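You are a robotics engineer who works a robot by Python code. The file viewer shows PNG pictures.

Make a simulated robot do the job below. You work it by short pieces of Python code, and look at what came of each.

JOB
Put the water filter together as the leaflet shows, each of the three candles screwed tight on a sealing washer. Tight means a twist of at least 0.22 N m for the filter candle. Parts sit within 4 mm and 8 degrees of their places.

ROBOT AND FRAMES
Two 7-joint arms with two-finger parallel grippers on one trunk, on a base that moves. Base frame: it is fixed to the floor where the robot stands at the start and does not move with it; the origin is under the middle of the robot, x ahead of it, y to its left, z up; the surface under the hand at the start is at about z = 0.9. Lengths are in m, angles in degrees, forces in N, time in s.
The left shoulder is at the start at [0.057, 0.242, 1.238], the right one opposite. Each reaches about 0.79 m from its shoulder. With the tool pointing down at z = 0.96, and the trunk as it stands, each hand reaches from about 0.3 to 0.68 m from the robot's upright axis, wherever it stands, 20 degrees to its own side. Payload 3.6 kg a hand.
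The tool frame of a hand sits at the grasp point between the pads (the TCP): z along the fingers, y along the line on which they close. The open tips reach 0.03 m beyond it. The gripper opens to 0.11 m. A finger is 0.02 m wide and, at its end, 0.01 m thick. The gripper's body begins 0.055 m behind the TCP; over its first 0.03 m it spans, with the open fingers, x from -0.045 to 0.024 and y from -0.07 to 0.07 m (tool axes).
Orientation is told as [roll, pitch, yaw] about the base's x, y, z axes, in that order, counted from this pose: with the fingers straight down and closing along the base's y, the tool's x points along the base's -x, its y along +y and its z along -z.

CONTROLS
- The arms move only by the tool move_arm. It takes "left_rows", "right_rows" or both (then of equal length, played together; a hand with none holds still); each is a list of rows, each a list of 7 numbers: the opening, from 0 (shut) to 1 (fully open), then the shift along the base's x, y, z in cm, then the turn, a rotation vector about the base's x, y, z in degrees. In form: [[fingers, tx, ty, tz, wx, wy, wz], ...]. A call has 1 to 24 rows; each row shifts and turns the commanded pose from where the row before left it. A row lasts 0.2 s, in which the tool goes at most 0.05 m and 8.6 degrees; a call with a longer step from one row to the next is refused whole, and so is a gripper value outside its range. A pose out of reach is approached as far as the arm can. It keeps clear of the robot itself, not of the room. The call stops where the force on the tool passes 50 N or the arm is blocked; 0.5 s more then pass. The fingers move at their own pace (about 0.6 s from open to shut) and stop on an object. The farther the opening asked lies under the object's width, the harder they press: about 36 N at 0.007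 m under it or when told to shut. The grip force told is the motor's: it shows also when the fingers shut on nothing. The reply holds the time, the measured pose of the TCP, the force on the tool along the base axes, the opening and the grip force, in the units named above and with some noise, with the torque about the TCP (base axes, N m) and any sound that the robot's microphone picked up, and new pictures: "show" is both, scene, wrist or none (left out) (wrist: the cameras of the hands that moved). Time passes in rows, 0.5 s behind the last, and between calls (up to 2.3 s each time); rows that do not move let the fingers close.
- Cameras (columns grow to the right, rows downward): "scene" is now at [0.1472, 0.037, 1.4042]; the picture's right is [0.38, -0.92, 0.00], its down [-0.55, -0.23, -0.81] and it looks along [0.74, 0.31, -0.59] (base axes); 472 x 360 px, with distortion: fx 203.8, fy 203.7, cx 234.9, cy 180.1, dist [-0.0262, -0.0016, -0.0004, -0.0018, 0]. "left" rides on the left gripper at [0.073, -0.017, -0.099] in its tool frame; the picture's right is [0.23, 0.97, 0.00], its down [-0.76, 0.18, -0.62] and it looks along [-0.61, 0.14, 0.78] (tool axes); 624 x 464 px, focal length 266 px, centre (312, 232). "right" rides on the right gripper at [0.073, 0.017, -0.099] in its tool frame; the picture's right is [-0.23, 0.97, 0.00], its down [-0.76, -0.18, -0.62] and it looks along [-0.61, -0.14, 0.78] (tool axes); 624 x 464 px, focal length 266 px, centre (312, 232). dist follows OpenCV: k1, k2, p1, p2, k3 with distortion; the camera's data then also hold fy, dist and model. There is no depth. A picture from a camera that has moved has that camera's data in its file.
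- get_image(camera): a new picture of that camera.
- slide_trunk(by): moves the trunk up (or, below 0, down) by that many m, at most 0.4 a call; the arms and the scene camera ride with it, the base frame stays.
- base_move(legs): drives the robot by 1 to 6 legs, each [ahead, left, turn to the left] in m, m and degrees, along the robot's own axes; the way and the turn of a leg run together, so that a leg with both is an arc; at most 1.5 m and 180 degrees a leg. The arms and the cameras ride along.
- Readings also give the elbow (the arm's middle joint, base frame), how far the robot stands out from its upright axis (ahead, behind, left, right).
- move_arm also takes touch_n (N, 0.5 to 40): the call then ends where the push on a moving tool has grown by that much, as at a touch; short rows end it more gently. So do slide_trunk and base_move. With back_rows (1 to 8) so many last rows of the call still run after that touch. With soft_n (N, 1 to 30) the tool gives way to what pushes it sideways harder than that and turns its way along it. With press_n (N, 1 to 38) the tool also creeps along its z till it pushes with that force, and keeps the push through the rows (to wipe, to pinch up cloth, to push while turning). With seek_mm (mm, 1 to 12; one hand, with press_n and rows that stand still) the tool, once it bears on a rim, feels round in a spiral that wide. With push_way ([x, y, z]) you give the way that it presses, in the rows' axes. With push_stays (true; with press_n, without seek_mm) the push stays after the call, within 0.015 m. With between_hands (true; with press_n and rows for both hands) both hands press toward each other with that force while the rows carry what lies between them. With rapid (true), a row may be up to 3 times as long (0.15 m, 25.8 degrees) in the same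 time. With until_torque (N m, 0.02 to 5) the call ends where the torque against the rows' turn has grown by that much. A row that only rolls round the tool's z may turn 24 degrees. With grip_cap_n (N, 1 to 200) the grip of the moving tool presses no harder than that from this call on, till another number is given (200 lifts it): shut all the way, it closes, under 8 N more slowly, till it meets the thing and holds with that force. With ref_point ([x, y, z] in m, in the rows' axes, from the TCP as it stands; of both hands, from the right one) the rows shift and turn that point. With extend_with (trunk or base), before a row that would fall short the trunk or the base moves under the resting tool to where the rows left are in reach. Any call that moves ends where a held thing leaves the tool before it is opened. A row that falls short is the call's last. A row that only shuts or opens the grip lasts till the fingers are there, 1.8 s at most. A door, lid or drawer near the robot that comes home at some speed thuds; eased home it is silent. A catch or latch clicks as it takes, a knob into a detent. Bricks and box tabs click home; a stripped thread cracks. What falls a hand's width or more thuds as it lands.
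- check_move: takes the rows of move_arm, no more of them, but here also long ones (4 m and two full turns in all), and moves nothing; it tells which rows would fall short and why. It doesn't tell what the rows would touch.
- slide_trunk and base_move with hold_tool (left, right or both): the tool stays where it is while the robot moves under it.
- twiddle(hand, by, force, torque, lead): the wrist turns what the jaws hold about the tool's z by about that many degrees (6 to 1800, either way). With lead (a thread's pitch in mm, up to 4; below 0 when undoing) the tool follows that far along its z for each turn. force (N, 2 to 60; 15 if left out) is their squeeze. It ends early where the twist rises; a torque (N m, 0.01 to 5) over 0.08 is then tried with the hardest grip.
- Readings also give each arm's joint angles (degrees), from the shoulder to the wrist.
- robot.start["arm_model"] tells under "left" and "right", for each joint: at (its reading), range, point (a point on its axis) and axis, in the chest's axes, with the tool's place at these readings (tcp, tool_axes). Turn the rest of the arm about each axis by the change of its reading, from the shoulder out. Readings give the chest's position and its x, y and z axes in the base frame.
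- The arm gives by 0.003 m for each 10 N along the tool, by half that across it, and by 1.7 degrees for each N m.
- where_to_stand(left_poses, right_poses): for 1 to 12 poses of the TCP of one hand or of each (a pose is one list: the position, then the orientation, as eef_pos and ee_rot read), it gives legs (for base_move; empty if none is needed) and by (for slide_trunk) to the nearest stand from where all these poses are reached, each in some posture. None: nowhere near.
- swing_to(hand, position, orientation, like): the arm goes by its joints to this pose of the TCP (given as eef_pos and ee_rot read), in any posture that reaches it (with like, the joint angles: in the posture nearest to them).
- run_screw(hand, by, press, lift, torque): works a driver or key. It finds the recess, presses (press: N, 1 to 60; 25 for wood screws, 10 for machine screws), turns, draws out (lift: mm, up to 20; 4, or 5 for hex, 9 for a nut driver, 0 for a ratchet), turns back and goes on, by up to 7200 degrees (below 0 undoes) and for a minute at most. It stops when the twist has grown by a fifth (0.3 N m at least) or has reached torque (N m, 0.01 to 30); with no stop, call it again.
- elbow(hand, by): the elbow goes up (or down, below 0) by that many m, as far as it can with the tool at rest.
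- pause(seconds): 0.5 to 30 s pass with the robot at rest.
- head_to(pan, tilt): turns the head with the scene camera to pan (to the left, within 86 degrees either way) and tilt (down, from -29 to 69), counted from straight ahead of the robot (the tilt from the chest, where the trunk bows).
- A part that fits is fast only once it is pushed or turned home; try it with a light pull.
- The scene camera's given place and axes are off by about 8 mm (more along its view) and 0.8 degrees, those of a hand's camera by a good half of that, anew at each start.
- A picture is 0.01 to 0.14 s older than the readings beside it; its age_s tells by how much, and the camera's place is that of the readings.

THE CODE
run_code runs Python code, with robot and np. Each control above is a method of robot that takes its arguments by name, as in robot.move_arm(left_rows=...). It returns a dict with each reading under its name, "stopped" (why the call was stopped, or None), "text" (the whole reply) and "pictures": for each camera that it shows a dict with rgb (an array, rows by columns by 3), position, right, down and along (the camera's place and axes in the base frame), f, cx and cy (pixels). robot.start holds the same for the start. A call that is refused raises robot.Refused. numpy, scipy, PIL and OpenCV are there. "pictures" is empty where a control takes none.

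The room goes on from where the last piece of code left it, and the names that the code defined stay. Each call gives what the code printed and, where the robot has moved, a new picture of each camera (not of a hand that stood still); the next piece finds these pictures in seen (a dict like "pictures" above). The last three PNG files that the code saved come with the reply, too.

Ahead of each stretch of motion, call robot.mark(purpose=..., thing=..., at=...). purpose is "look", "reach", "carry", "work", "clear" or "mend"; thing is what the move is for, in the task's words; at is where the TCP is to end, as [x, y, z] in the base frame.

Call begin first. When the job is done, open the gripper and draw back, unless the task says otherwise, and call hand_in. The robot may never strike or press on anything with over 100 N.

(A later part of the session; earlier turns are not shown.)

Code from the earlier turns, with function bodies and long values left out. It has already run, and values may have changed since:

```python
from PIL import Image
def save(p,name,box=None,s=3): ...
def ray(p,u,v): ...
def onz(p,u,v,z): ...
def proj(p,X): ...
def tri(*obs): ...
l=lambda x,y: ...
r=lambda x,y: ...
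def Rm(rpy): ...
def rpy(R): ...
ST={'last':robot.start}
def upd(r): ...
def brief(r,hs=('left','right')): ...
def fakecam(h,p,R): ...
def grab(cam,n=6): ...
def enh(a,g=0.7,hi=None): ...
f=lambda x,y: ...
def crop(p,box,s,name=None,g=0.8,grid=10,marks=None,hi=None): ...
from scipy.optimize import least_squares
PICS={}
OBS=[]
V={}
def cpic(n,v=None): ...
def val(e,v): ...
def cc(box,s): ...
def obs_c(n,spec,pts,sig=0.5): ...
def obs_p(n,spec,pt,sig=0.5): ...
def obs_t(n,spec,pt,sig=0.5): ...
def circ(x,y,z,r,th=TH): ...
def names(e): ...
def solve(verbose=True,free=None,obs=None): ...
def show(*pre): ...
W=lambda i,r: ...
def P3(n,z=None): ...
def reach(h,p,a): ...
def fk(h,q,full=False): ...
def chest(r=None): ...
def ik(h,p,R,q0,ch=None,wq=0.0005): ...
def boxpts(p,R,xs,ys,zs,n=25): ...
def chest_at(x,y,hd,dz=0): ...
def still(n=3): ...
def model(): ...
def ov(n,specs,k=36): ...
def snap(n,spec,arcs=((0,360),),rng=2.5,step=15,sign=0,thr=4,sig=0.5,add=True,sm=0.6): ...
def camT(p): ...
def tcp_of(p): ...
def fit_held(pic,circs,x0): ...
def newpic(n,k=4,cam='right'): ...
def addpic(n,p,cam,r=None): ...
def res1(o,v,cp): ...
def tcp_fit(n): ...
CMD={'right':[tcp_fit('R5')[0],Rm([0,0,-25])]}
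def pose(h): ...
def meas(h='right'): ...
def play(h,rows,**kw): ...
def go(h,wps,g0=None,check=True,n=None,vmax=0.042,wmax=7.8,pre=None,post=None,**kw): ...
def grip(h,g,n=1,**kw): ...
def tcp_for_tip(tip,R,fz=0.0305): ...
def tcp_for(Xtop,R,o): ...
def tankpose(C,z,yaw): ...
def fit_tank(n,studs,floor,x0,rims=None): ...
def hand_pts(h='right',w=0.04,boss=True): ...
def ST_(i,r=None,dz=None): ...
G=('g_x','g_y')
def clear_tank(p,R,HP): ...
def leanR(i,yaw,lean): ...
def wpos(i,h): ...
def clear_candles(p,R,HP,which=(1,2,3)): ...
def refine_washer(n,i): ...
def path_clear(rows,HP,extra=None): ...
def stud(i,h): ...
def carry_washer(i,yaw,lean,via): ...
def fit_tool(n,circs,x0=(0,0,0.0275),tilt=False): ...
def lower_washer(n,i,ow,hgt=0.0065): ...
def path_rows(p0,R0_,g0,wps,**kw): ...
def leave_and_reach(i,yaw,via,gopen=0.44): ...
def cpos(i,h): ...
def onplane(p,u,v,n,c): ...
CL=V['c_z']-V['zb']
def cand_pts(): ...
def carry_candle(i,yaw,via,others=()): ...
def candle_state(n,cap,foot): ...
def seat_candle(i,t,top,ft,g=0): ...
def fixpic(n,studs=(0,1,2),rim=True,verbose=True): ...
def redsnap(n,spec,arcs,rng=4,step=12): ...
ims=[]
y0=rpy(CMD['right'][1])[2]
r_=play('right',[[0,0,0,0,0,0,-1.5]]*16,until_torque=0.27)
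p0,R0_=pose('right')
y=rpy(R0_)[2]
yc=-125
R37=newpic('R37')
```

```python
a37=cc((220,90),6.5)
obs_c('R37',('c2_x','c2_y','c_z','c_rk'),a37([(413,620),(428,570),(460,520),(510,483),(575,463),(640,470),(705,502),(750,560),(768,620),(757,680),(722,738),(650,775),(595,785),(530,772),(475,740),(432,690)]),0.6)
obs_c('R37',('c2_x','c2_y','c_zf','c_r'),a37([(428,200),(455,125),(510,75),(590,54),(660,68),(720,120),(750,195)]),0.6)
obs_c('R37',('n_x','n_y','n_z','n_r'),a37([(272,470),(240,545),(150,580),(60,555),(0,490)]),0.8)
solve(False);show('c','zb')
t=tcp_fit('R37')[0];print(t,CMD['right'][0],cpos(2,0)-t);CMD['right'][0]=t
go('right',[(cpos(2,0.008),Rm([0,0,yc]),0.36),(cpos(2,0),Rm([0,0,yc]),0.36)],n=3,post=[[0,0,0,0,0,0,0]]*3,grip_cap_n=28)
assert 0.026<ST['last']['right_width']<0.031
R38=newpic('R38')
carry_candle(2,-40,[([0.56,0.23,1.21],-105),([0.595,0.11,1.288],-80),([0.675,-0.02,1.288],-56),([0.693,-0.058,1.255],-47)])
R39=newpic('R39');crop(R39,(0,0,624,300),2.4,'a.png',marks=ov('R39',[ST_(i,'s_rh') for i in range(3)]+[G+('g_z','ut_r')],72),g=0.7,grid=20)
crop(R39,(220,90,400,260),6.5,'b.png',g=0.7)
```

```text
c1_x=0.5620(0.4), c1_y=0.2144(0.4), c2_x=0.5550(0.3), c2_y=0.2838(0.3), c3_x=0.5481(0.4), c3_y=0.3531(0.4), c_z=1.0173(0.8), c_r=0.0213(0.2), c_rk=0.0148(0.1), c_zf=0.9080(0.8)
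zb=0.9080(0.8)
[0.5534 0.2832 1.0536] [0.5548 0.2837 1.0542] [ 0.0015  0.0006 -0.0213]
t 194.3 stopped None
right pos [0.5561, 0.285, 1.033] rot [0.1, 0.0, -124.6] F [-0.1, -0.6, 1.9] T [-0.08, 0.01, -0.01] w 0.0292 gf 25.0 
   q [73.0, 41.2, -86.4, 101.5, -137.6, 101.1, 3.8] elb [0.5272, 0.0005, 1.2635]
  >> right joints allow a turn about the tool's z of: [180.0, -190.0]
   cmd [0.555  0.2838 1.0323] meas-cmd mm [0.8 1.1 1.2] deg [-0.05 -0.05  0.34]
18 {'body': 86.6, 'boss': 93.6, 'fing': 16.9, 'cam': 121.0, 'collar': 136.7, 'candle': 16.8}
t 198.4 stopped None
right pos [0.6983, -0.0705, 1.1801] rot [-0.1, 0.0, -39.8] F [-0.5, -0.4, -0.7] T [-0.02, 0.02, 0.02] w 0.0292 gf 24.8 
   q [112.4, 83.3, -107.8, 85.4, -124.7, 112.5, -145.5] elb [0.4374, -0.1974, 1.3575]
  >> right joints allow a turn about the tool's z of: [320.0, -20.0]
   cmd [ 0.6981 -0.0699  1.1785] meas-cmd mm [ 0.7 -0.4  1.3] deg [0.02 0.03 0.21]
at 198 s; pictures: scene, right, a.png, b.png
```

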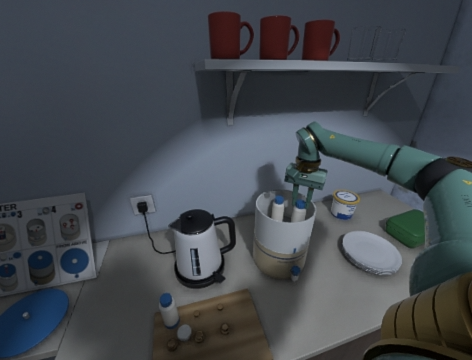

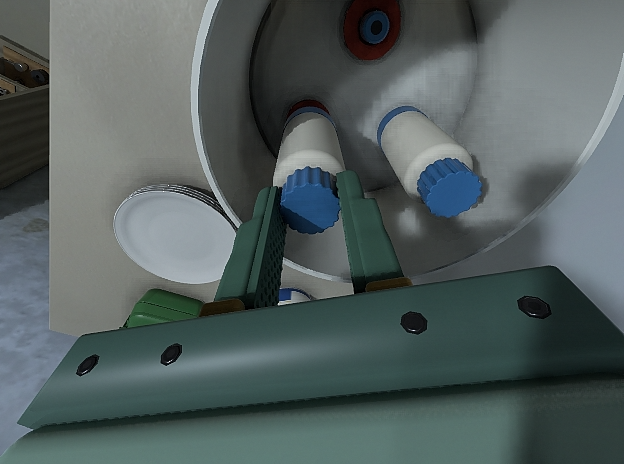

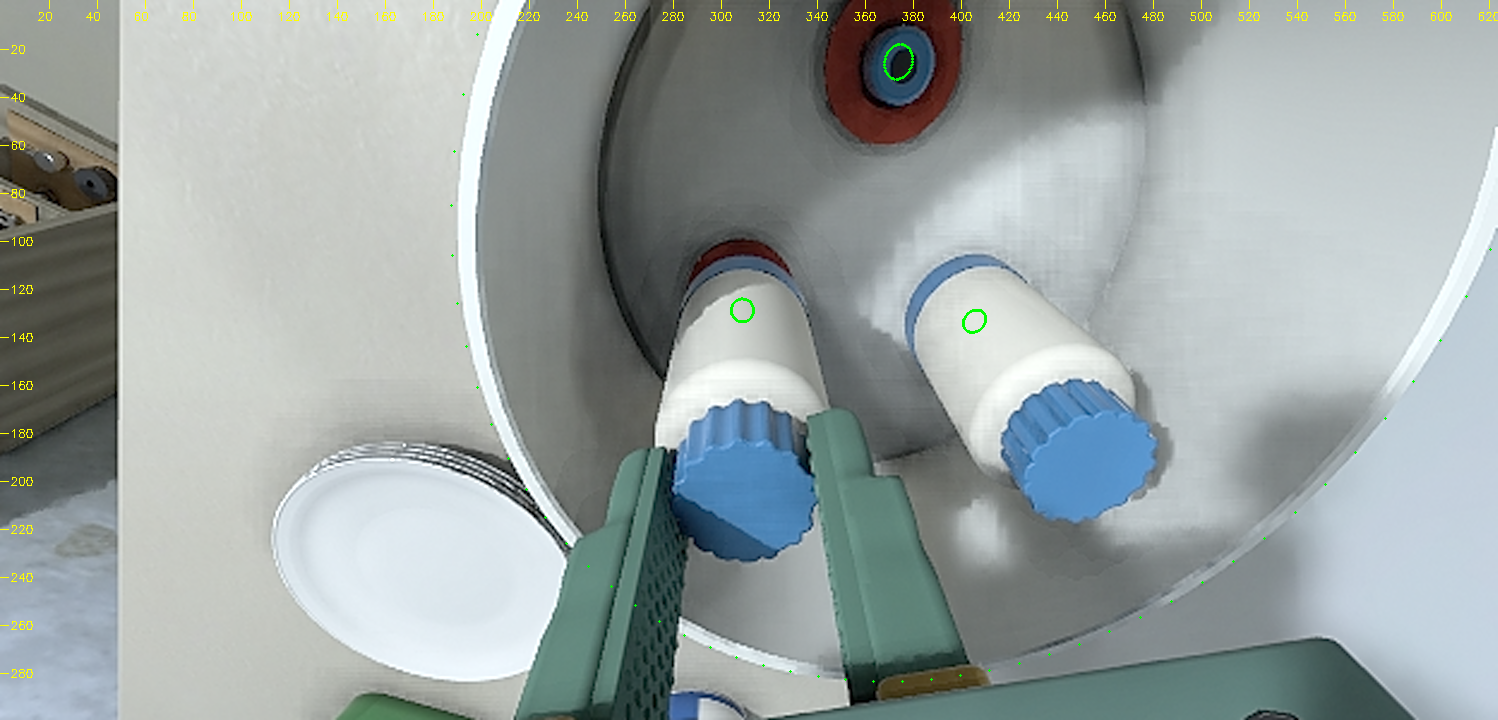

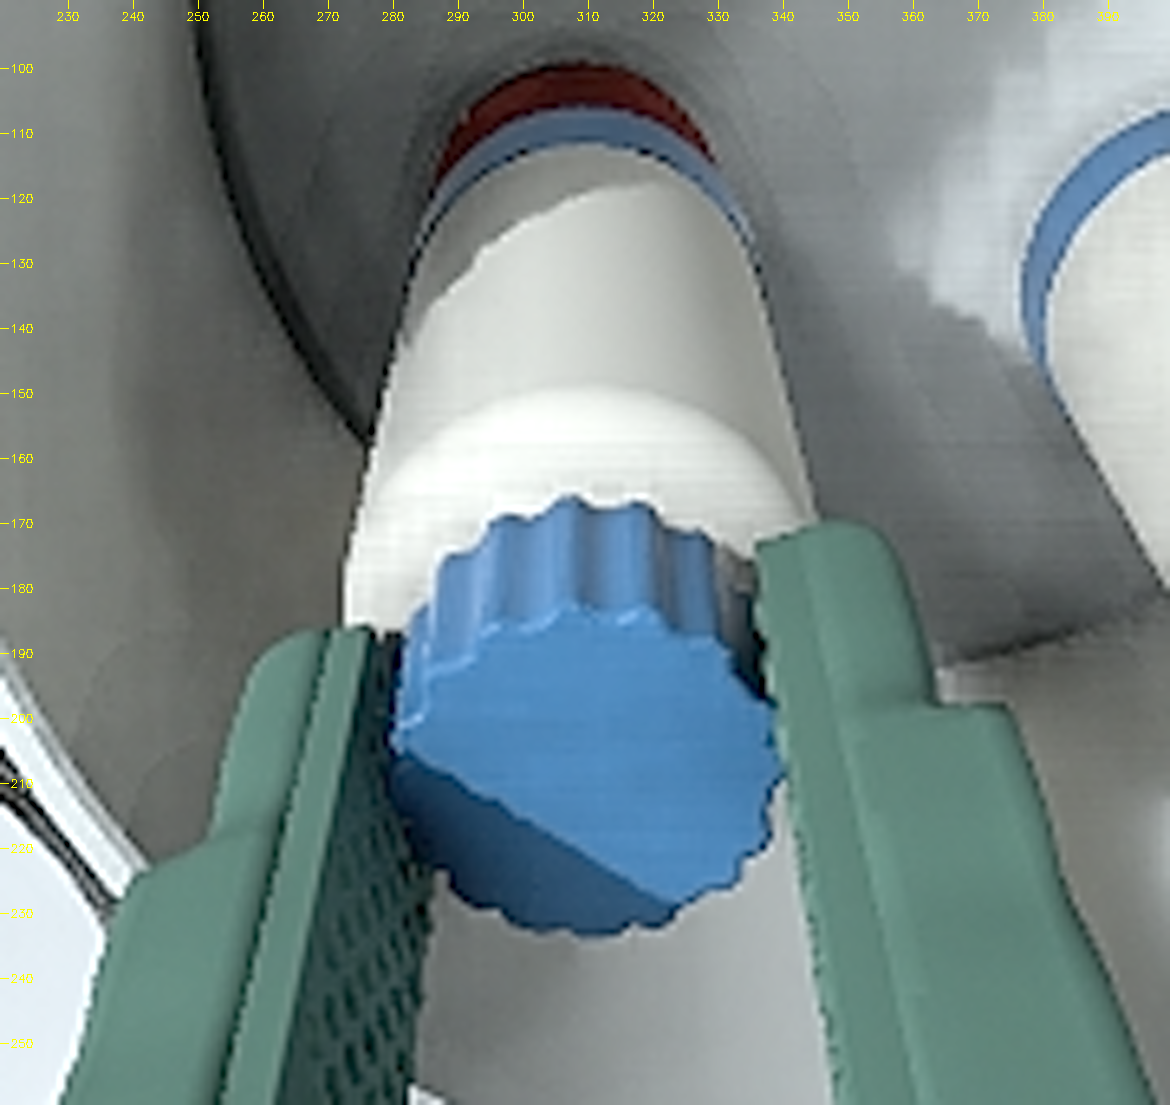

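```python
fixpic('R39',(1,))
p=cpic('R39')
az=np.degrees(np.arctan2(V['t0_y']-p['position'][1],V['t0_x']-p['position'][0]))
e=snap('R39',('t0_x','t0_y',1.032,'c_r'),arcs=((az+115,az+246),),rng=2.5,step=8,sign=1,add=False,thr=2)
so=least_squares(lambda x:res1(('c',0,(V['t0_x'],V['t0_y'],x[0],V['c_r']),e,1),V,{0:p}),[1.032],x_scale=0.001);print('foot z (on stud axis)',so.x,np.round(so.fun,1))
cap1=cc((0,0),2.4)([(1019,478),(1030,445),(1060,420),(1095,407),(1130,415),(1152,440),(1155,465),(1135,497),(1105,515),(1070,521),(1035,507)])
print('cap',fit_held('R39',[(0,V['c_rk'],cap1)],[0.765,-0.023,1.145]))
crop(R39,(365,95,445,165),14,'a.png',g=0.7,marks=[e]+ov('R39',[('t0_x','t0_y','u_zb',0.020)],60))
CAP2=a37([(393,745),(425,672),(490,628),(570,605),(640,608),(715,640),(775,720),(786,775),(770,840),(735,885),(665,925),(595,938),(530,928),(450,895)])
t,top,ft=candle_state('R39',CAP2,a37([(415,255),(450,178),(510,125),(590,106),(660,122),(720,175),(752,240)]))
print('foot->stud',stud(2,0)-ft,'top->stud',stud(2,0)-top)
```

```text
R39 [(12, 0.3), (12, 0.83)] [ 0.6986 -0.07    1.1806] raw [ 0.6993 -0.0703  1.1796]
foot z (on stud axis) [1.031] [ 2.1  1.6  1.5  1.4  0.9  0.8  0.6  0.3 -0.  -0.2 -0.5 -0.9 -1.2 -1.3 -1.7 -1.7 -2.1]
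cap (array([ 0.7613, -0.0247,  1.1464]), np.float64(1.2048232444908842))
tcp [ 0.6986 -0.07    1.1806] [ -0.16   0.16 -39.46] top in tool [ 0.2  0.2 15.6] 0.28 foot in tool [ -0.1  -0.2 124.7] 0.24
foot->stud [ 0.0001  0.0003 -0.0126] top->stud [-0.0003 -0.0002 -0.1217]
at 198 s; pictures: a.png
```

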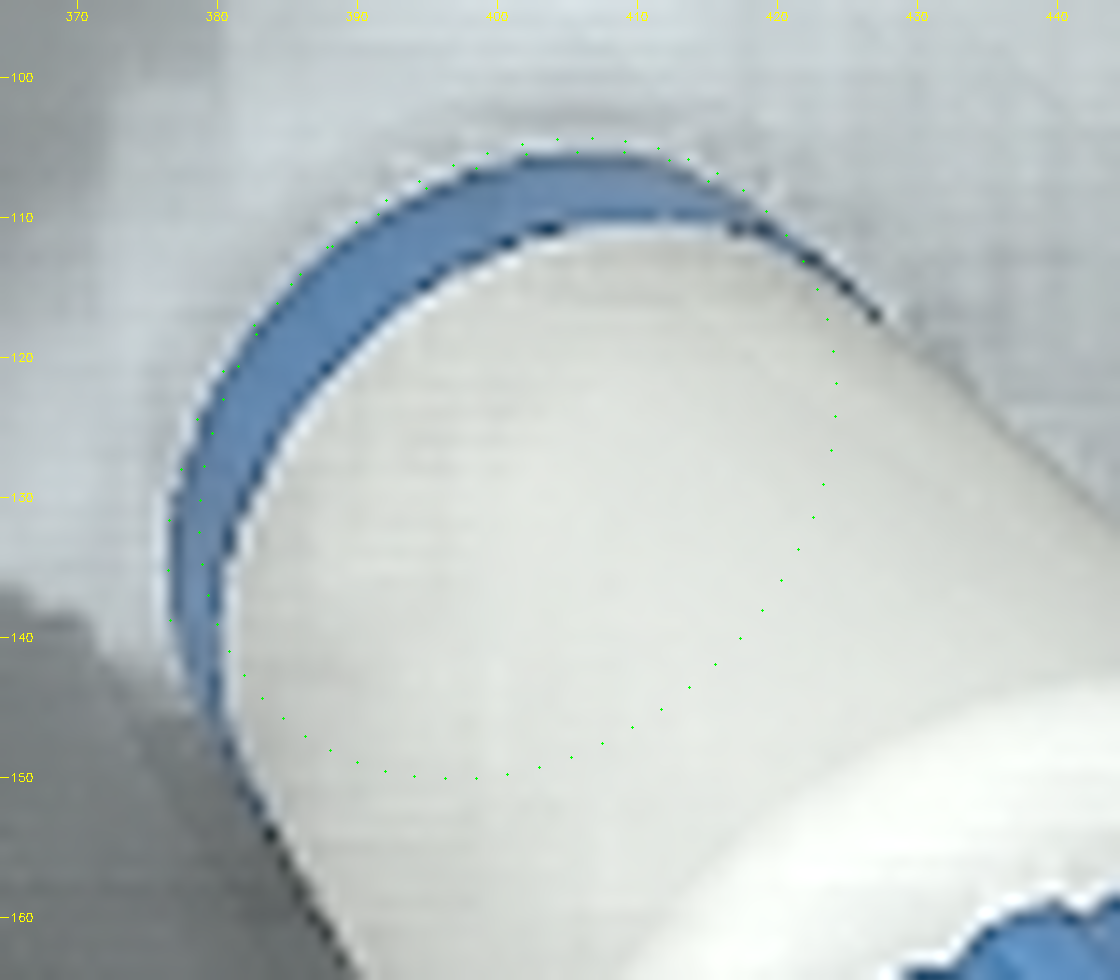

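```python
T0={i:np.array([V[f't{i}_x']-V['g_x'],V[f't{i}_y']-V['g_y']]) for i in range(3)};G0=np.array([V['g_x'],V['g_y']])
def studs_at(th): 
    c_,s_=np.cos(th),np.sin(th);return {i:G0+np.array([[c_,-s_],[s_,c_]])@T0[i] for i in range(3)}
def fit_turn(n,holes,feet,caps,rim,th0=0):
    def F(x):
        v=dict(V);v.update({f'{n}.j{k}':x[k] for k in range(6)});cp={0:cpic(n,v)};S=studs_at(x[6]);out=[x[:3]/0.0012,x[3:6]/0.0015]
        for i,e in holes.items(): out.append(res1(('c',0,(S[i][0],S[i][1],V['g_zf']+V['g_sh'],V['s_rh']),e,1),V,cp)/0.4)
        for i,e in feet.items(): out.append(res1(('c',0,(S[i][0],S[i][1],x[7],V['c_r']),e,1),V,cp)/0.5)
        for i,e in caps.items(): out.append(res1(('c',0,(S[i][0],S[i][1],x[8],V['c_rk']-0.0003),e,1),V,cp)/1.0)
        out.append(res1(('c',0,(G0[0],G0[1],V['g_z'],V['ut_r']),rim,1),V,cp)/0.8);out.append([(x[7]-1.033)/0.01,(x[8]-1.143)/0.01])
        return np.concatenate(out)
    so=least_squares(F,[0]*6+[th0,1.032,1.143],x_scale=0.001,loss='soft_l1');x=so.x
    V.update({f'{n}.j{k}':x[k] for k in range(6)});sd=np.sqrt(np.diag(np.linalg.inv(so.jac.T@so.jac)))
    print('turn deg',np.degrees(x[6]).round(2),'+-',np.degrees(sd[6]).round(2),'foot z',x[7].round(4),sd[7].round(4),'top z',x[8].round(4),sd[8].round(4),'jit',x[:6],'rms',np.sqrt((so.fun**2).mean()).round(2));return x[6]
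o39=[o for o in OBS if o[1]=='R39'];OBS[:]=[o for o in OBS if o[1]!='R39']
rim39=snap('R39',G+('g_z','ut_r'),rng=4,step=6,arcs=((195,275),(335,360),(0,50)),thr=3,add=False)
capE=snap('R39',(0.7613,-0.0247,1.1464,'c_rk'),arcs=((az-85,az+86),),rng=3,step=8,add=False)
th=fit_turn('R39',{1:o39[0][3]},{0:e},{0:capE},rim39)
S=studs_at(th);print(S)
t,top,ft=candle_state('R39',CAP2,a37([(415,255),(450,178),(510,125),(590,106),(660,122),(720,175),(752,240)]))
print('foot->stud',S[2]-ft[:2],'top->stud',S[2]-top[:2])
crop(R39,(180,0,624,300),3.3,'a.png',marks=ov('R39',[(S[1][0],S[1][1],1.0434,'s_rh'),(S[2][0],S[2][1],1.027,0.02),(S[0][0],S[0][1],1.031,'c_r'),(S[0][0],S[0][1],1.141,'c_rk'),G+('g_z','ut_r')],48)+[capE,rim39],g=0.7,grid=20)
```

```text
turn deg -1.67 +- 0.15 foot z 1.032 0.0005 top z 1.1425 0.0003 jit [-0.0004 -0.0002 -0.0012  0.     -0.     -0.    ] rms 1.16
{0: array([ 0.7657, -0.0249]), 1: array([0.6933, 0.0122]), 2: array([ 0.6969, -0.0693])}
tcp [ 0.6985 -0.0698  1.1804] [  0.09   0.07 -39.77] top in tool [ 0.3  0.2 15.5] 0.27 foot in tool [ -0.   -0.2 124.7] 0.23
foot->stud [-0.0015  0.0004] top->stud [-0.0015  0.0001]
at 198 s; pictures: a.png
```

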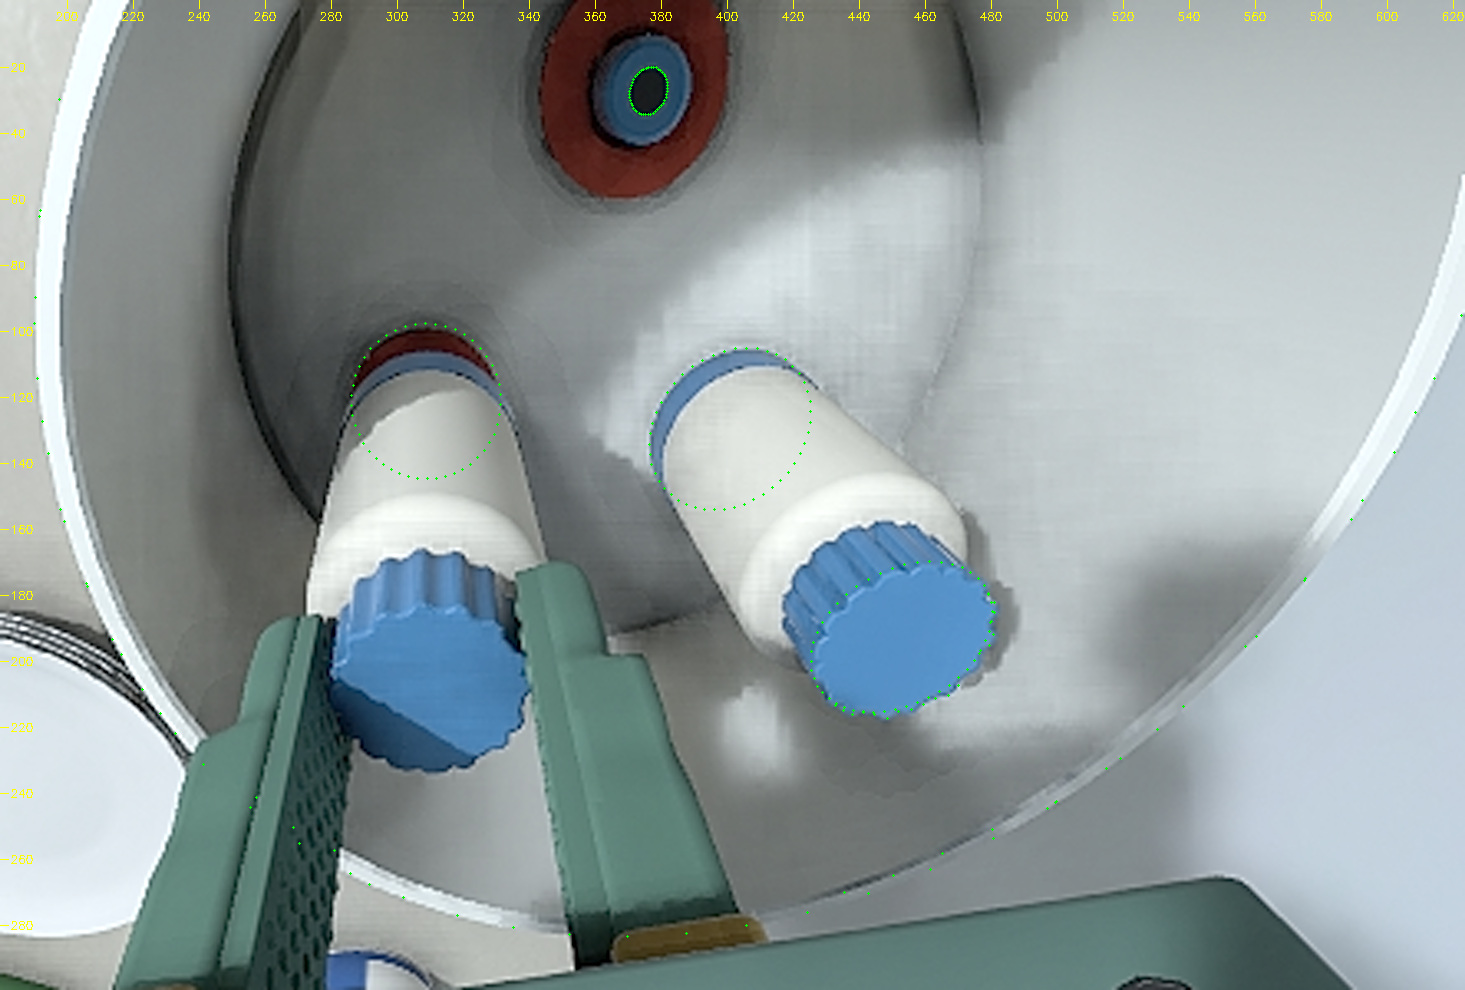

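```python
OBS[:]=[o for o in OBS if not(isinstance(o[2][0],str) and o[2][0][:3] in('t0_','t1_','t2_','u1_','u2_'))]
def set_studs(S):
    for i in range(3): V[f't{i}_x'],V[f't{i}_y']=map(float,S[i])
set_studs(S)
r_=seat_candle(2,t,top,ft)
zs=[CMD['right'][0][2]];assert r_['stopped'] and zs[0]<1.1668
robot.mark(purpose='work',thing='filter candle',at=list(stud(2,CL+0.015-0.009)))
def stroke(total,g=0,until=0.12,press=4,**kw):
    n=int(np.ceil((abs(total)-24)/23.5));st=(abs(total)-24)/n;s_=np.sign(total)
    rows=[[g,0,0,0,0,0,s_*12.]]+[[g,0,0,0,0,0,s_*st]]*n+[[g,0,0,0,0,0,s_*12.]]
    tx=robot.check_move(right_rows=[[float(x) for x in r] for r in rows])['text']
    if not tx.startswith('every'): raise RuntimeError(tx)
    if press: kw['press_n']=press
    if until: kw['until_torque']=until
    return play('right',rows,**kw)
r_=stroke(-305)
zs.append(CMD['right'][0][2]);print(zs)
```

```text
shift [-0.0015  0.0001 -0.0123] rot [ 0.1142 -0.0063  0.    ]
t 200.4 stopped stopped in row 7 (right hand): the force on the tool changed by as much as was asked; the commanded pose now lies on the row's line, as far along as the tool got
right pos [0.6972, -0.0685, 1.1649] rot [0.0, 0.0, -39.8] F [0.1, -1.0, -1.5] T [0.0, -0.04, -0.02] w 0.0292 gf 24.1 
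   q [110.1, 83.6, -107.9, 85.8, -123.0, 109.0, -143.6] elb [0.4368, -0.1971, 1.3547]
  >> right joints allow a turn about the tool's z of: [310.0, -30.0] | stopped in row 7 (right hand): the force on the tool changed by as much as was asked; the commanded pose now lies on the row's line, as far along as the tool got
foot above floor mm 13.4
t 203.6 stopped None
right pos [0.6963, -0.0689, 1.1633] rot [0.1, 0.0, 14.9] F [2.9, -0.2, 3.7] T [0.01, 0.13, -0.01] w 0.0292 gf 24.5 
   q [85.4, 83.8, -80.6, 85.9, -127.8, 112.7, 160.0] elb [0.4378, -0.1973, 1.3415]
  >> right joints allow a turn about the tool's z of: [10.0, -330.0]
[np.float64(1.164731812276025), np.float64(1.1627435616692874)]
at 204 s; pictures: scene, right
```

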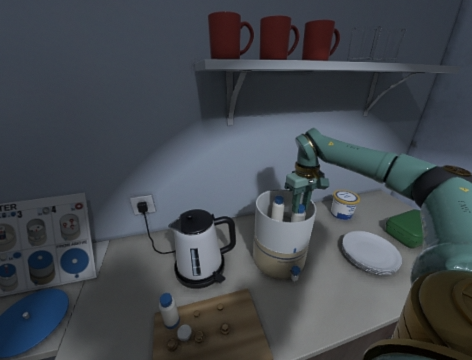

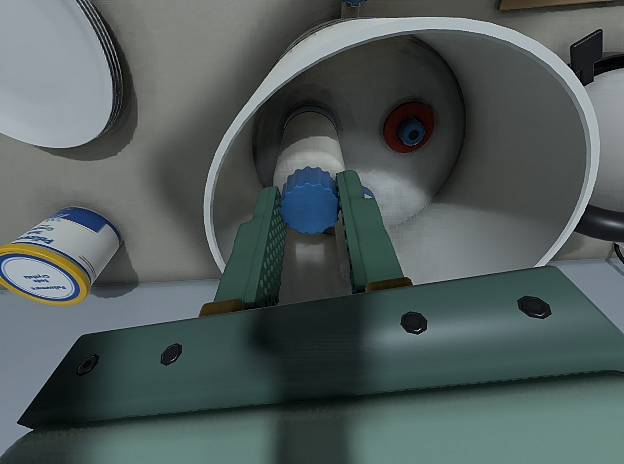

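```python
def regrip(back,cap=12,go_=0.36):
    n=int(np.ceil((back-24)/23.5));st=(back-24)/n
    F=np.array(ST['last']['right_ft_force']);d=np.clip(F[:2]*0.01,-0.06,0.06)
    rows=[[go_,0,0,0,0,0,0],[go_,d[0],d[1],0,0,0,0],[go_,0,0,0,0,0,12.]]+[[go_,0,0,0,0,0,st]]*n+[[go_,0,0,0,0,0,12.],[0,0,0,0,0,0,0]]
    tx=robot.check_move(right_rows=[[float(x) for x in r] for r in rows])['text']
    if not tx.startswith('every'): raise RuntimeError(tx)
    return play('right',rows,grip_cap_n=cap)
tot=305
for k in range(2):
    r_=regrip(305);assert 0.026<r_['right_width']<0.032
    y0=r_['right_ee_rot'][2];r_=stroke(-305,until=0.12,press=3)
    tot+=(y0-r_['right_ee_rot'][2])%360;zs.append(CMD['right'][0][2]);print('total',tot,zs)
    if r_['stopped']: break
```

```text
t 209.4 stopped None
right pos [0.6971, -0.0685, 1.1611] rot [0.3, 0.0, -39.6] F [-0.3, -0.3, 0.2] T [0.01, -0.01, 0.06] w 0.0293 gf 10.1 
   q [86.4, 83.8, -82.8, 85.8, -126.6, 110.9, -144.7] elb [0.435, -0.1985, 1.3439]
  >> right joints allow a turn about the tool's z of: [320.0, -20.0]
   cmd [ 0.6969 -0.0696  1.1627] meas-cmd mm [ 0.3  0.8 -1.3] deg [ 0.15 -0.05  0.52]
t 212.7 stopped None
right pos [0.6983, -0.0692, 1.1599] rot [0.1, 0.1, 14.8] F [-0.1, -0.2, 3.1] T [-0.03, 0.02, 0.05] w 0.0293 gf 10.2 
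   q [64.7, 82.7, -58.5, 85.5, -131.8, 115.1, 158.6] elb [0.4397, -0.1963, 1.3336]
  >> right joints allow a turn about the tool's z of: [10.0, -330.0]
total 610.6 [np.float64(1.164731812276025), np.float64(1.1627435616692874), np.float64(1.1599724074119733)]
t 217.8 stopped None
right pos [0.6982, -0.0694, 1.1589] rot [0.1, 0.0, -39.6] F [-1.2, -1.0, 0.8] T [0.05, 0.02, 0.02] w 0.0293 gf 10.1 
   q [73.4, 83.4, -68.7, 85.8, -129.2, 112.6, -145.5] elb [0.434, -0.197, 1.3386]
  >> right joints allow a turn about the tool's z of: [320.0, -20.0]
   cmd [ 0.6976 -0.0694  1.16  ] meas-cmd mm [ 0.5  0.2 -1.1] deg [-0.1  -0.12  0.61]
t 221.1 stopped None
right pos [0.6959, -0.0696, 1.1569] rot [-0.1, 0.1, 14.9] F [0.3, -0.8, 0.4] T [-0.02, 0.03, 0.03] w 0.0293 gf 10.6 
   q [52.2, 81.4, -44.2, 85.8, -135.8, 117.8, 157.1] elb [0.4366, -0.1932, 1.3221]
  >> right joints allow a turn about the tool's z of: [30.0, -330.0]
total 916.1 [np.float64(1.164731812276025), np.float64(1.1627435616692874), np.float64(1.1599724074119733), np.float64(1.1562910280580816)]
at 221 s; pictures: scene, right
```

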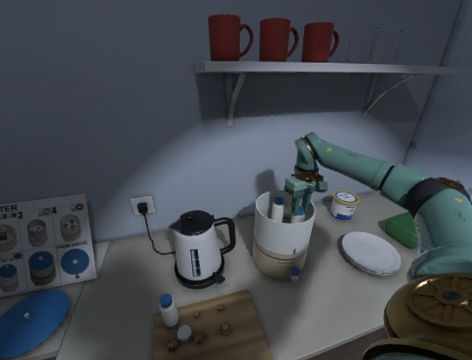

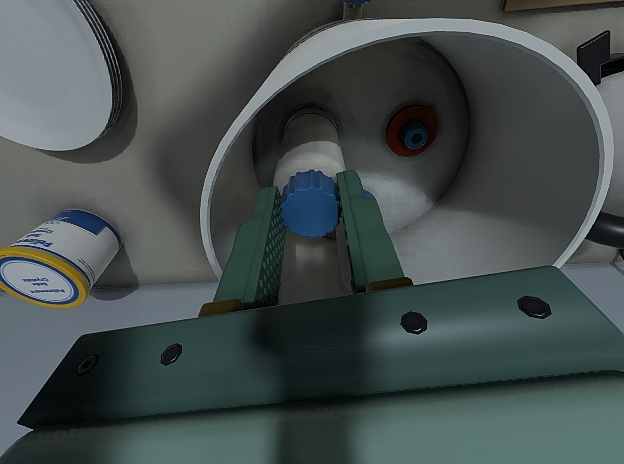

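```python
R40=newpic('R40')
def cap_top(n,z0):
    t,R=tcp_fit(n);x=np.array([t[0],t[1],z0]);p=cpic(n);az=np.degrees(np.arctan2(t[1]-p['position'][1],t[0]-p['position'][0]))
    for rg in(5,2.5):
        e=snap(n,tuple(x)+('c_rk',),arcs=((az-60,az+61),),rng=rg,step=6,add=False,thr=2)
        so=least_squares(lambda z:res1(('c',0,(t[0],t[1],z[0],V['c_rk']-0.0003),e,1),V,{0:p}),[x[2]],x_scale=0.001,loss='soft_l1');x[2]=so.x[0]
    print(n,'top below tcp mm',round((t[2]-x[2])*1000,1),'top z',round(x[2],4),'rms',np.sqrt((so.fun**2).mean()).round(2));return x[2]
cap_top('R39',1.165);cap_top('R36',1.145);cap_top('R40',1.1435)
def regrip(back,cap=12,go_=0.36,dz=0.1):
    n=int(np.ceil((back-24)/23.5));st=(back-24)/n
    F=np.array(ST['last']['right_ft_force']);d=np.clip(F[:2]*0.01,-0.06,0.06)
    rows=[[go_,0,0,0,0,0,0],[go_,d[0],d[1],dz,0,0,0],[go_,0,0,0,0,0,12.]]+[[go_,0,0,0,0,0,st]]*n+[[go_,0,0,0,0,0,12.],[0,0,0,0,0,0,0]]
    tx=robot.check_move(right_rows=[[float(x) for x in r] for r in rows])['text']
    if not tx.startswith('every'): raise RuntimeError(tx)
    return play('right',rows,grip_cap_n=cap)
r_=regrip(290,cap=14,dz=0.25);y0=r_['right_ee_rot'][2]
r_=play('right',[[0,0,0,0,0,0,-12.]]*24,until_torque=0.10,press_n=3)
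tot+=(y0-r_['right_ee_rot'][2])%360;print('total',tot,CMD['right'][0])
R41=newpic('R41');cap_top('R41',1.142)
```

```text
R39 top below tcp mm 15.9 top z 1.1645 rms 0.61
R36 top below tcp mm 16.3 top z 1.1436 rms 0.63
R40 top below tcp mm 13.4 top z 1.1423 rms 0.85
t 226.3 stopped None
right pos [0.6962, -0.0682, 1.1595] rot [-0.1, 0.0, -54.8] F [-0.9, -1.0, 3.2] T [0.01, -0.05, 0.0] w 0.0292 gf 13.6 
   q [66.9, 82.9, -61.2, 85.8, -131.1, 114.4, -131.1] elb [0.4403, -0.1961, 1.3352]
  >> right joints allow a turn about the tool's z of: [320.0, -40.0]
   cmd [ 0.6964 -0.0699  1.1588] meas-cmd mm [-0.1  0.7  1.2] deg [-0.08 -0.11  0.28]
t 229.5 stopped stopped in row 13 (right hand): the torque grew by the amount asked; the commanded pose is now the measured one
right pos [0.6988, -0.0695, 1.1598] rot [0.0, 0.2, 163.8] F [0.3, -0.2, 1.4] T [-0.01, -0.01, -0.06] w 0.0292 gf 13.6 
   q [57.4, 82.2, -50.3, 85.9, -133.6, 116.0, 9.2] elb [0.4347, -0.1955, 1.33]
  >> right joints allow a turn about the tool's z of: [180.0, -180.0] | stopped in row 13 (right hand): the torque grew by the amount asked; the commanded pose is now the measured one
total 1057.5 [ 0.6983 -0.0696  1.1593]
R41 top below tcp mm 15.2 top z 1.1437 rms 0.91
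at 229 s; pictures: scene, right
```

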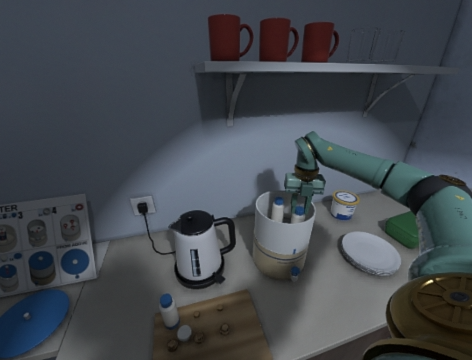

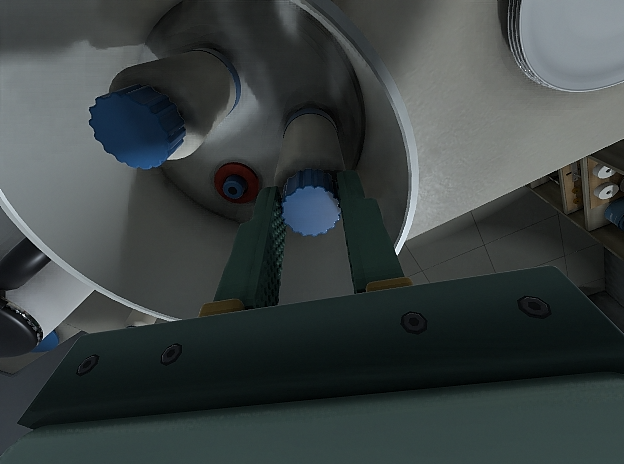

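```python
def tighten(target=0.32):
    r=play('right',[[0,0,0,0,0,0,0]]*2,grip_cap_n=200)
    base=r['right_wrist_torque'][2];y0=r['right_ee_rot'][2];u=float(np.clip(target-base,0.24,0.40))
    r=play('right',[[0,0,0,0,0,0,-2.5]]*24,until_torque=u)
    print('baseline',base,'asked growth',u,'turned',(y0-r['right_ee_rot'][2])%360);return r
r_=tighten()
```

```text
t 229.9 stopped None
right pos [0.6988, -0.0695, 1.1598] rot [0.0, 0.2, 163.8] F [-0.2, 0.0, 0.9] T [0.0, -0.03, 0.05] w 0.0288 gf 34.4 
   q [57.4, 82.2, -50.3, 85.9, -133.6, 116.0, 9.2] elb [0.4347, -0.1955, 1.33]
  >> right joints allow a turn about the tool's z of: [180.0, -180.0]
   cmd [ 0.6983 -0.0696  1.1593] meas-cmd mm [-0. -0. -0.] deg [-0.    0.    0.04]
t 234.7 stopped stopped in row 10 (right hand): the torque grew by the amount asked; the commanded pose is now the measured one
right pos [0.699, -0.0694, 1.1597] rot [0.0, 0.2, 140.7] F [0.0, -1.6, 0.4] T [0.02, 0.04, -0.13] w 0.0288 gf 34.6 
   q [55.8, 81.9, -48.3, 85.8, -134.5, 116.7, 31.9] elb [0.4352, -0.1947, 1.3258]
  >> right joints allow a turn about the tool's z of: [150.0, -200.0] | stopped in row 10 (right hand): the torque grew by the amount asked; the commanded pose is now the measured one
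baseline 0.05 asked growth 0.27 turned 23.100000000000023
at 235 s; pictures: scene, right
```

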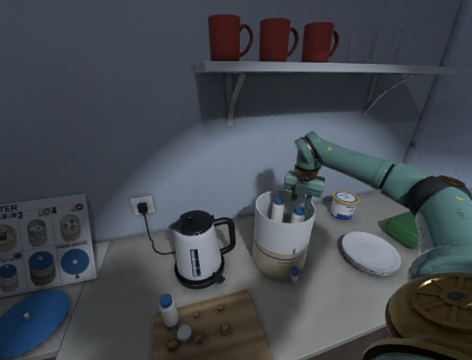

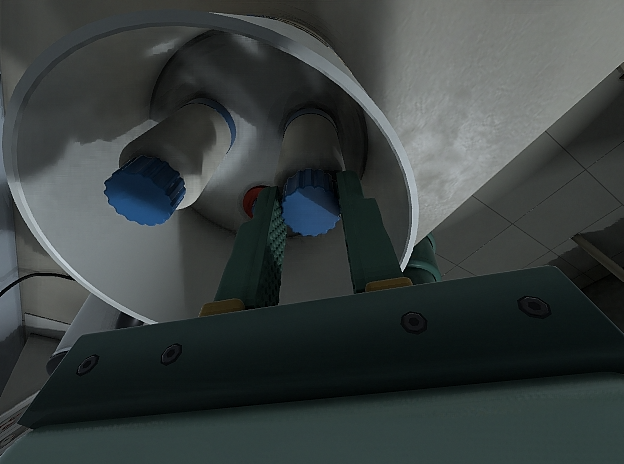

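```python
r_=play('right',[[0,0,0,0,0,0,-2.],[0,0,0,0,0,0,-2.]])
print(r_['right_wrist_torque'])
```

```text
t 235.8 stopped None
right pos [0.6987, -0.0691, 1.1597] rot [-0.1, 0.2, 137.3] F [-1.3, 0.2, -0.8] T [0.02, -0.01, 0.21] w 0.0288 gf 35.1 
   q [55.6, 81.9, -48.0, 85.9, -134.5, 116.8, 35.3] elb [0.4352, -0.1947, 1.3258]
  >> right joints allow a turn about the tool's z of: [150.0, -210.0]
   cmd [ 0.6992 -0.0696  1.1588] meas-cmd mm [-0.6  0.5  0.5] deg [ 0.09 -0.04  0.66]
[0.02, -0.01, 0.21]
at 236 s; pictures: scene, right
```

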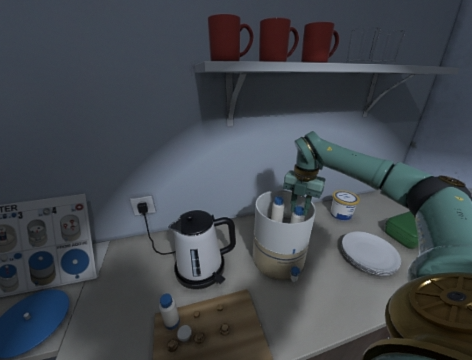

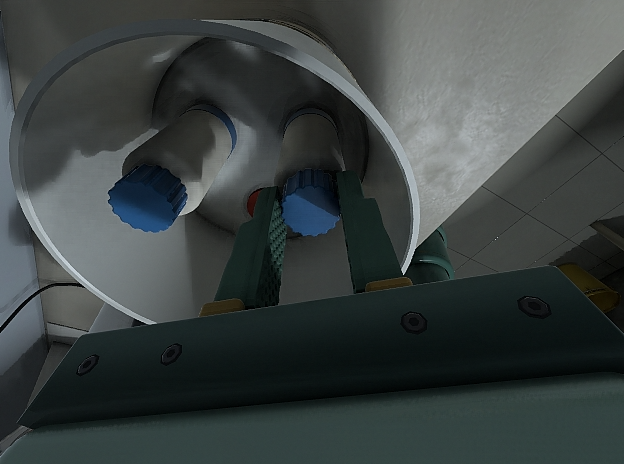

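```python
R42=newpic('R42');S10=newpic('S10',6,'scene')
def tankspecs(): return [G+('g_z','ut_r'),('t0_x','t0_y',1.143,'c_rk'),('t2_x','t2_y',1.143,'c_rk'),('t0_x','t0_y',1.032,'c_r'),('t2_x','t2_y',1.032,'c_r'),ST_(1,'s_rh')]
a=crop(R41,(0,0,480,330),2.8,marks=ov('R41',tankspecs(),60),g=0.7,grid=20);b=crop(R42,(0,0,480,330),2.8,marks=ov('R42',tankspecs(),60),g=0.7,grid=20)
Image.fromarray(a).save('a.png');Image.fromarray(b).save('b.png')
Image.fromarray(np.hstack([crop(PICS[n],(245,180,325,290),8,marks=ov(n,[('lt_x','lt_y','zt','lt_ro'),('tap_x','tap_y','tk_z','k_r')],36)) for n in('S9','S10')])).save('c.png')
```

```text
at 236 s; pictures: a.png, b.png, c.png
```

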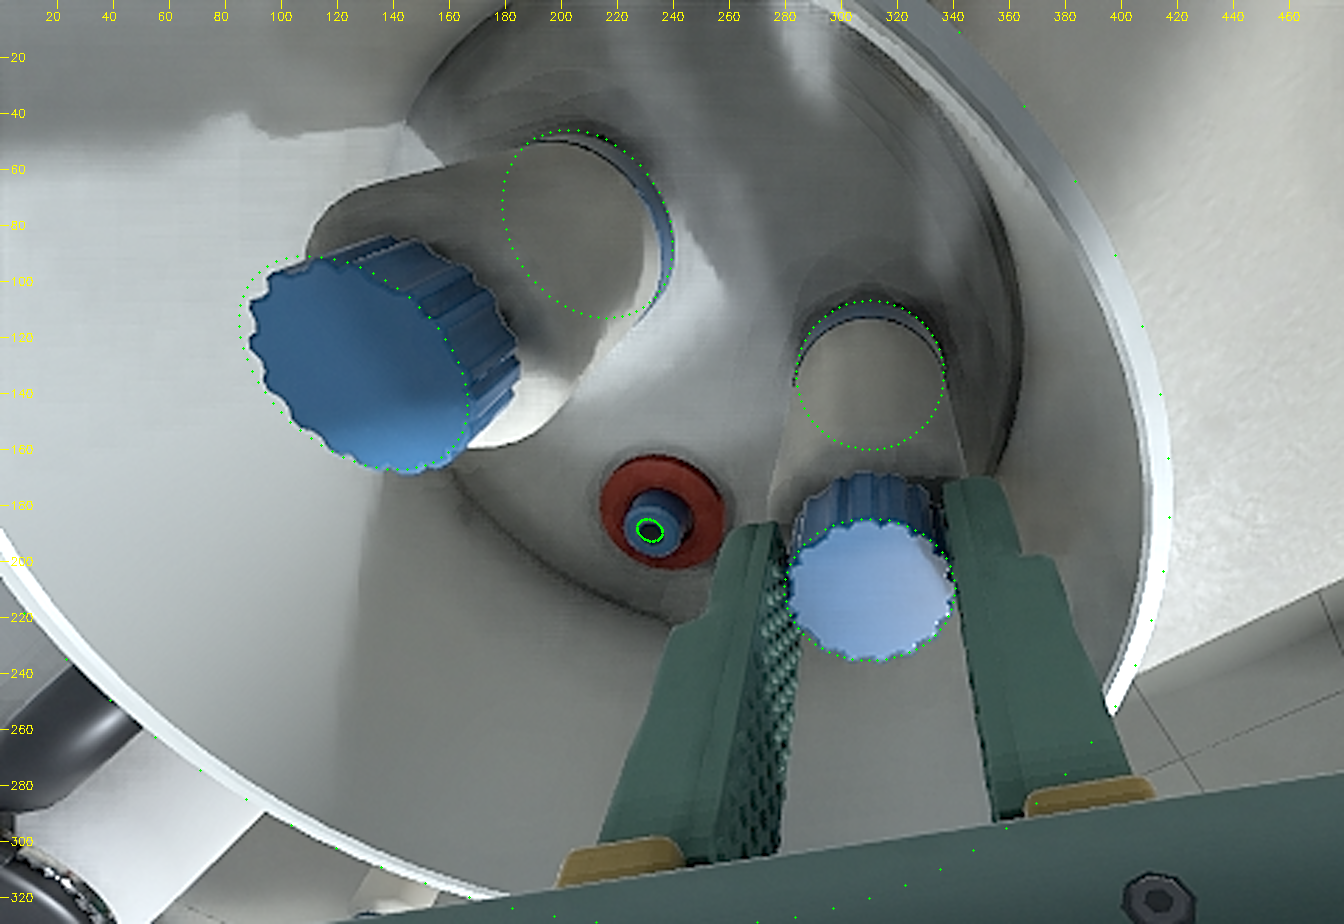

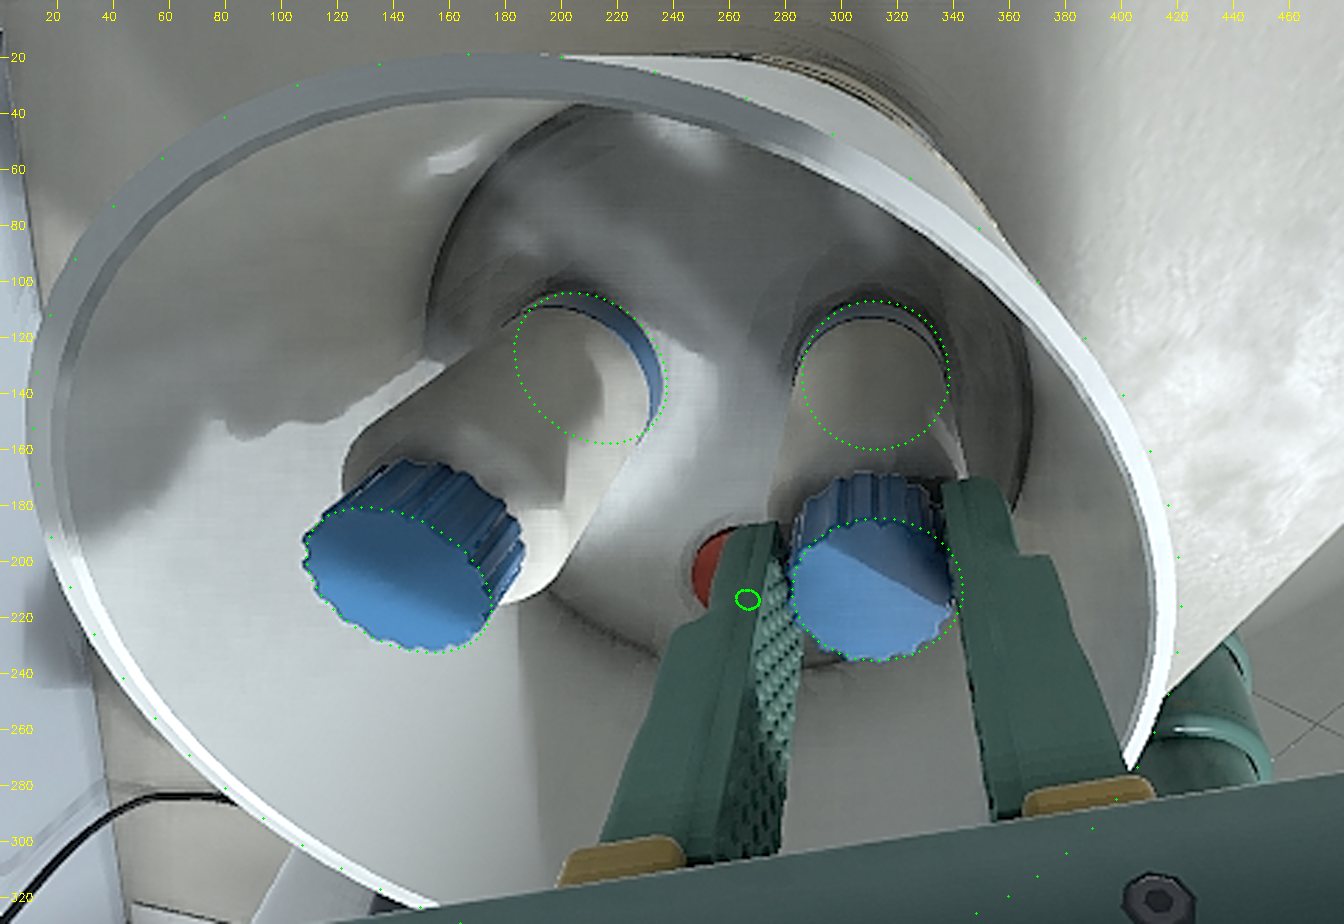

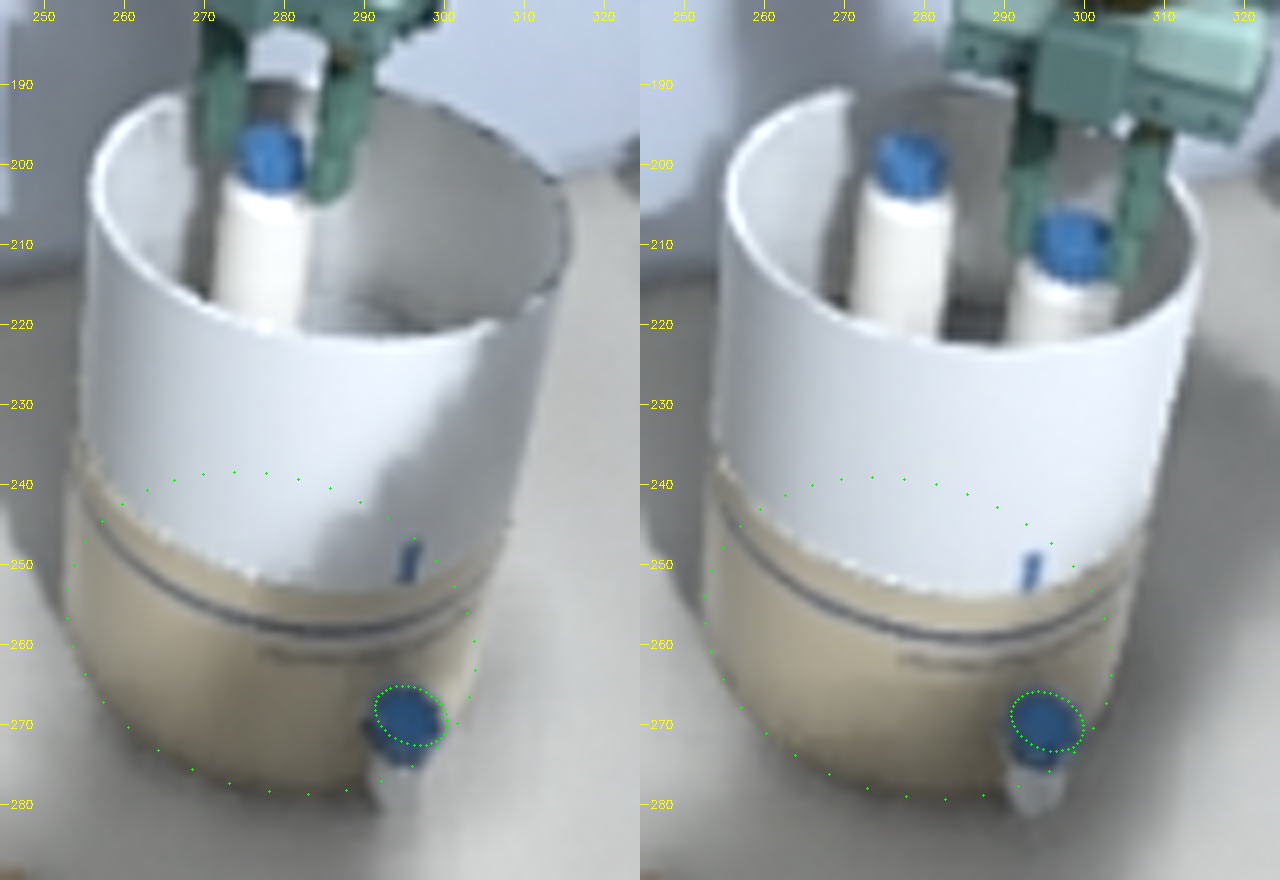

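```python
r_=play('right',[[0,0,0,0,0,0,-2.]]*6,until_torque=0.2)
print(r_['right_wrist_torque'])
```

```text
t 237.0 stopped stopped in row 3 (right hand): the torque grew by the amount asked; the commanded pose is now the measured one
right pos [0.6991, -0.0694, 1.1597] rot [0.0, 0.2, 133.2] F [-0.3, 0.0, 0.9] T [-0.12, 0.02, -0.12] w 0.0288 gf 35.2 
   q [55.3, 81.8, -47.7, 85.8, -134.7, 117.0, 39.2] elb [0.4368, -0.1977, 1.33]
  >> right joints allow a turn about the tool's z of: [150.0, -210.0] | stopped in row 3 (right hand): the torque grew by the amount asked; the commanded pose is now the measured one
[-0.12, 0.02, -0.12]
at 237 s; pictures: scene, right
```

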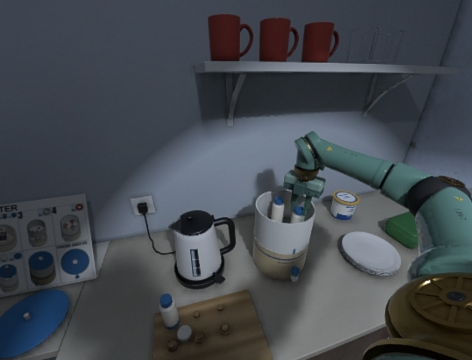

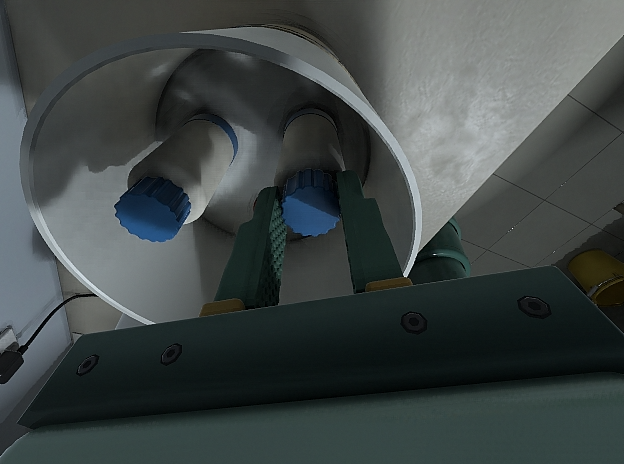

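```python
p0,R0_=pose('right');y=rpy(R0_)[2]
robot.mark(purpose='reach',thing='filter candle',at=list(cpos(3,0)))
yc=-118
go('right',[(p0+[0,0,0.045],Rm([0,0,y+8]),0.4),(np.array([0.60,0.10,1.205]),Rm([0,0,y+50]),0.4),(cpos(3,0.10)+[0.0,-0.025,0],Rm([0,0,yc-12]),0.4),(cpos(3,0.022),Rm([0,0,yc]),0.4)],pre=[[0.4,0,0,0,0,0,0]]*2,vmax=0.042,wmax=8.0)
R43=newpic('R43')
crop(R43,(220,90,400,260),6.5,'b.png',marks=ov('R43',[('c3_x','c3_y','c_z','c_rk'),('c3_x','c3_y','c_zf','c_r')],36),g=0.7)
```

```text
t 241.3 stopped None
right pos [0.5452, 0.3548, 1.053] rot [-0.1, 0.0, -117.9] F [0.0, -0.5, 0.0] T [-0.01, -0.01, -0.01] w 0.0439 gf 0.1 
   q [71.0, 28.5, -79.0, 92.0, -144.6, 110.9, -6.7] elb [0.5258, 0.0634, 1.2474]
  >> right joints allow a turn about the tool's z of: [190.0, -180.0]
   cmd [0.5481 0.3531 1.0543] meas-cmd mm [-2.4  1.7 -1.7] deg [0.06 0.06 0.08]
at 241 s; pictures: scene, right, b.png
```

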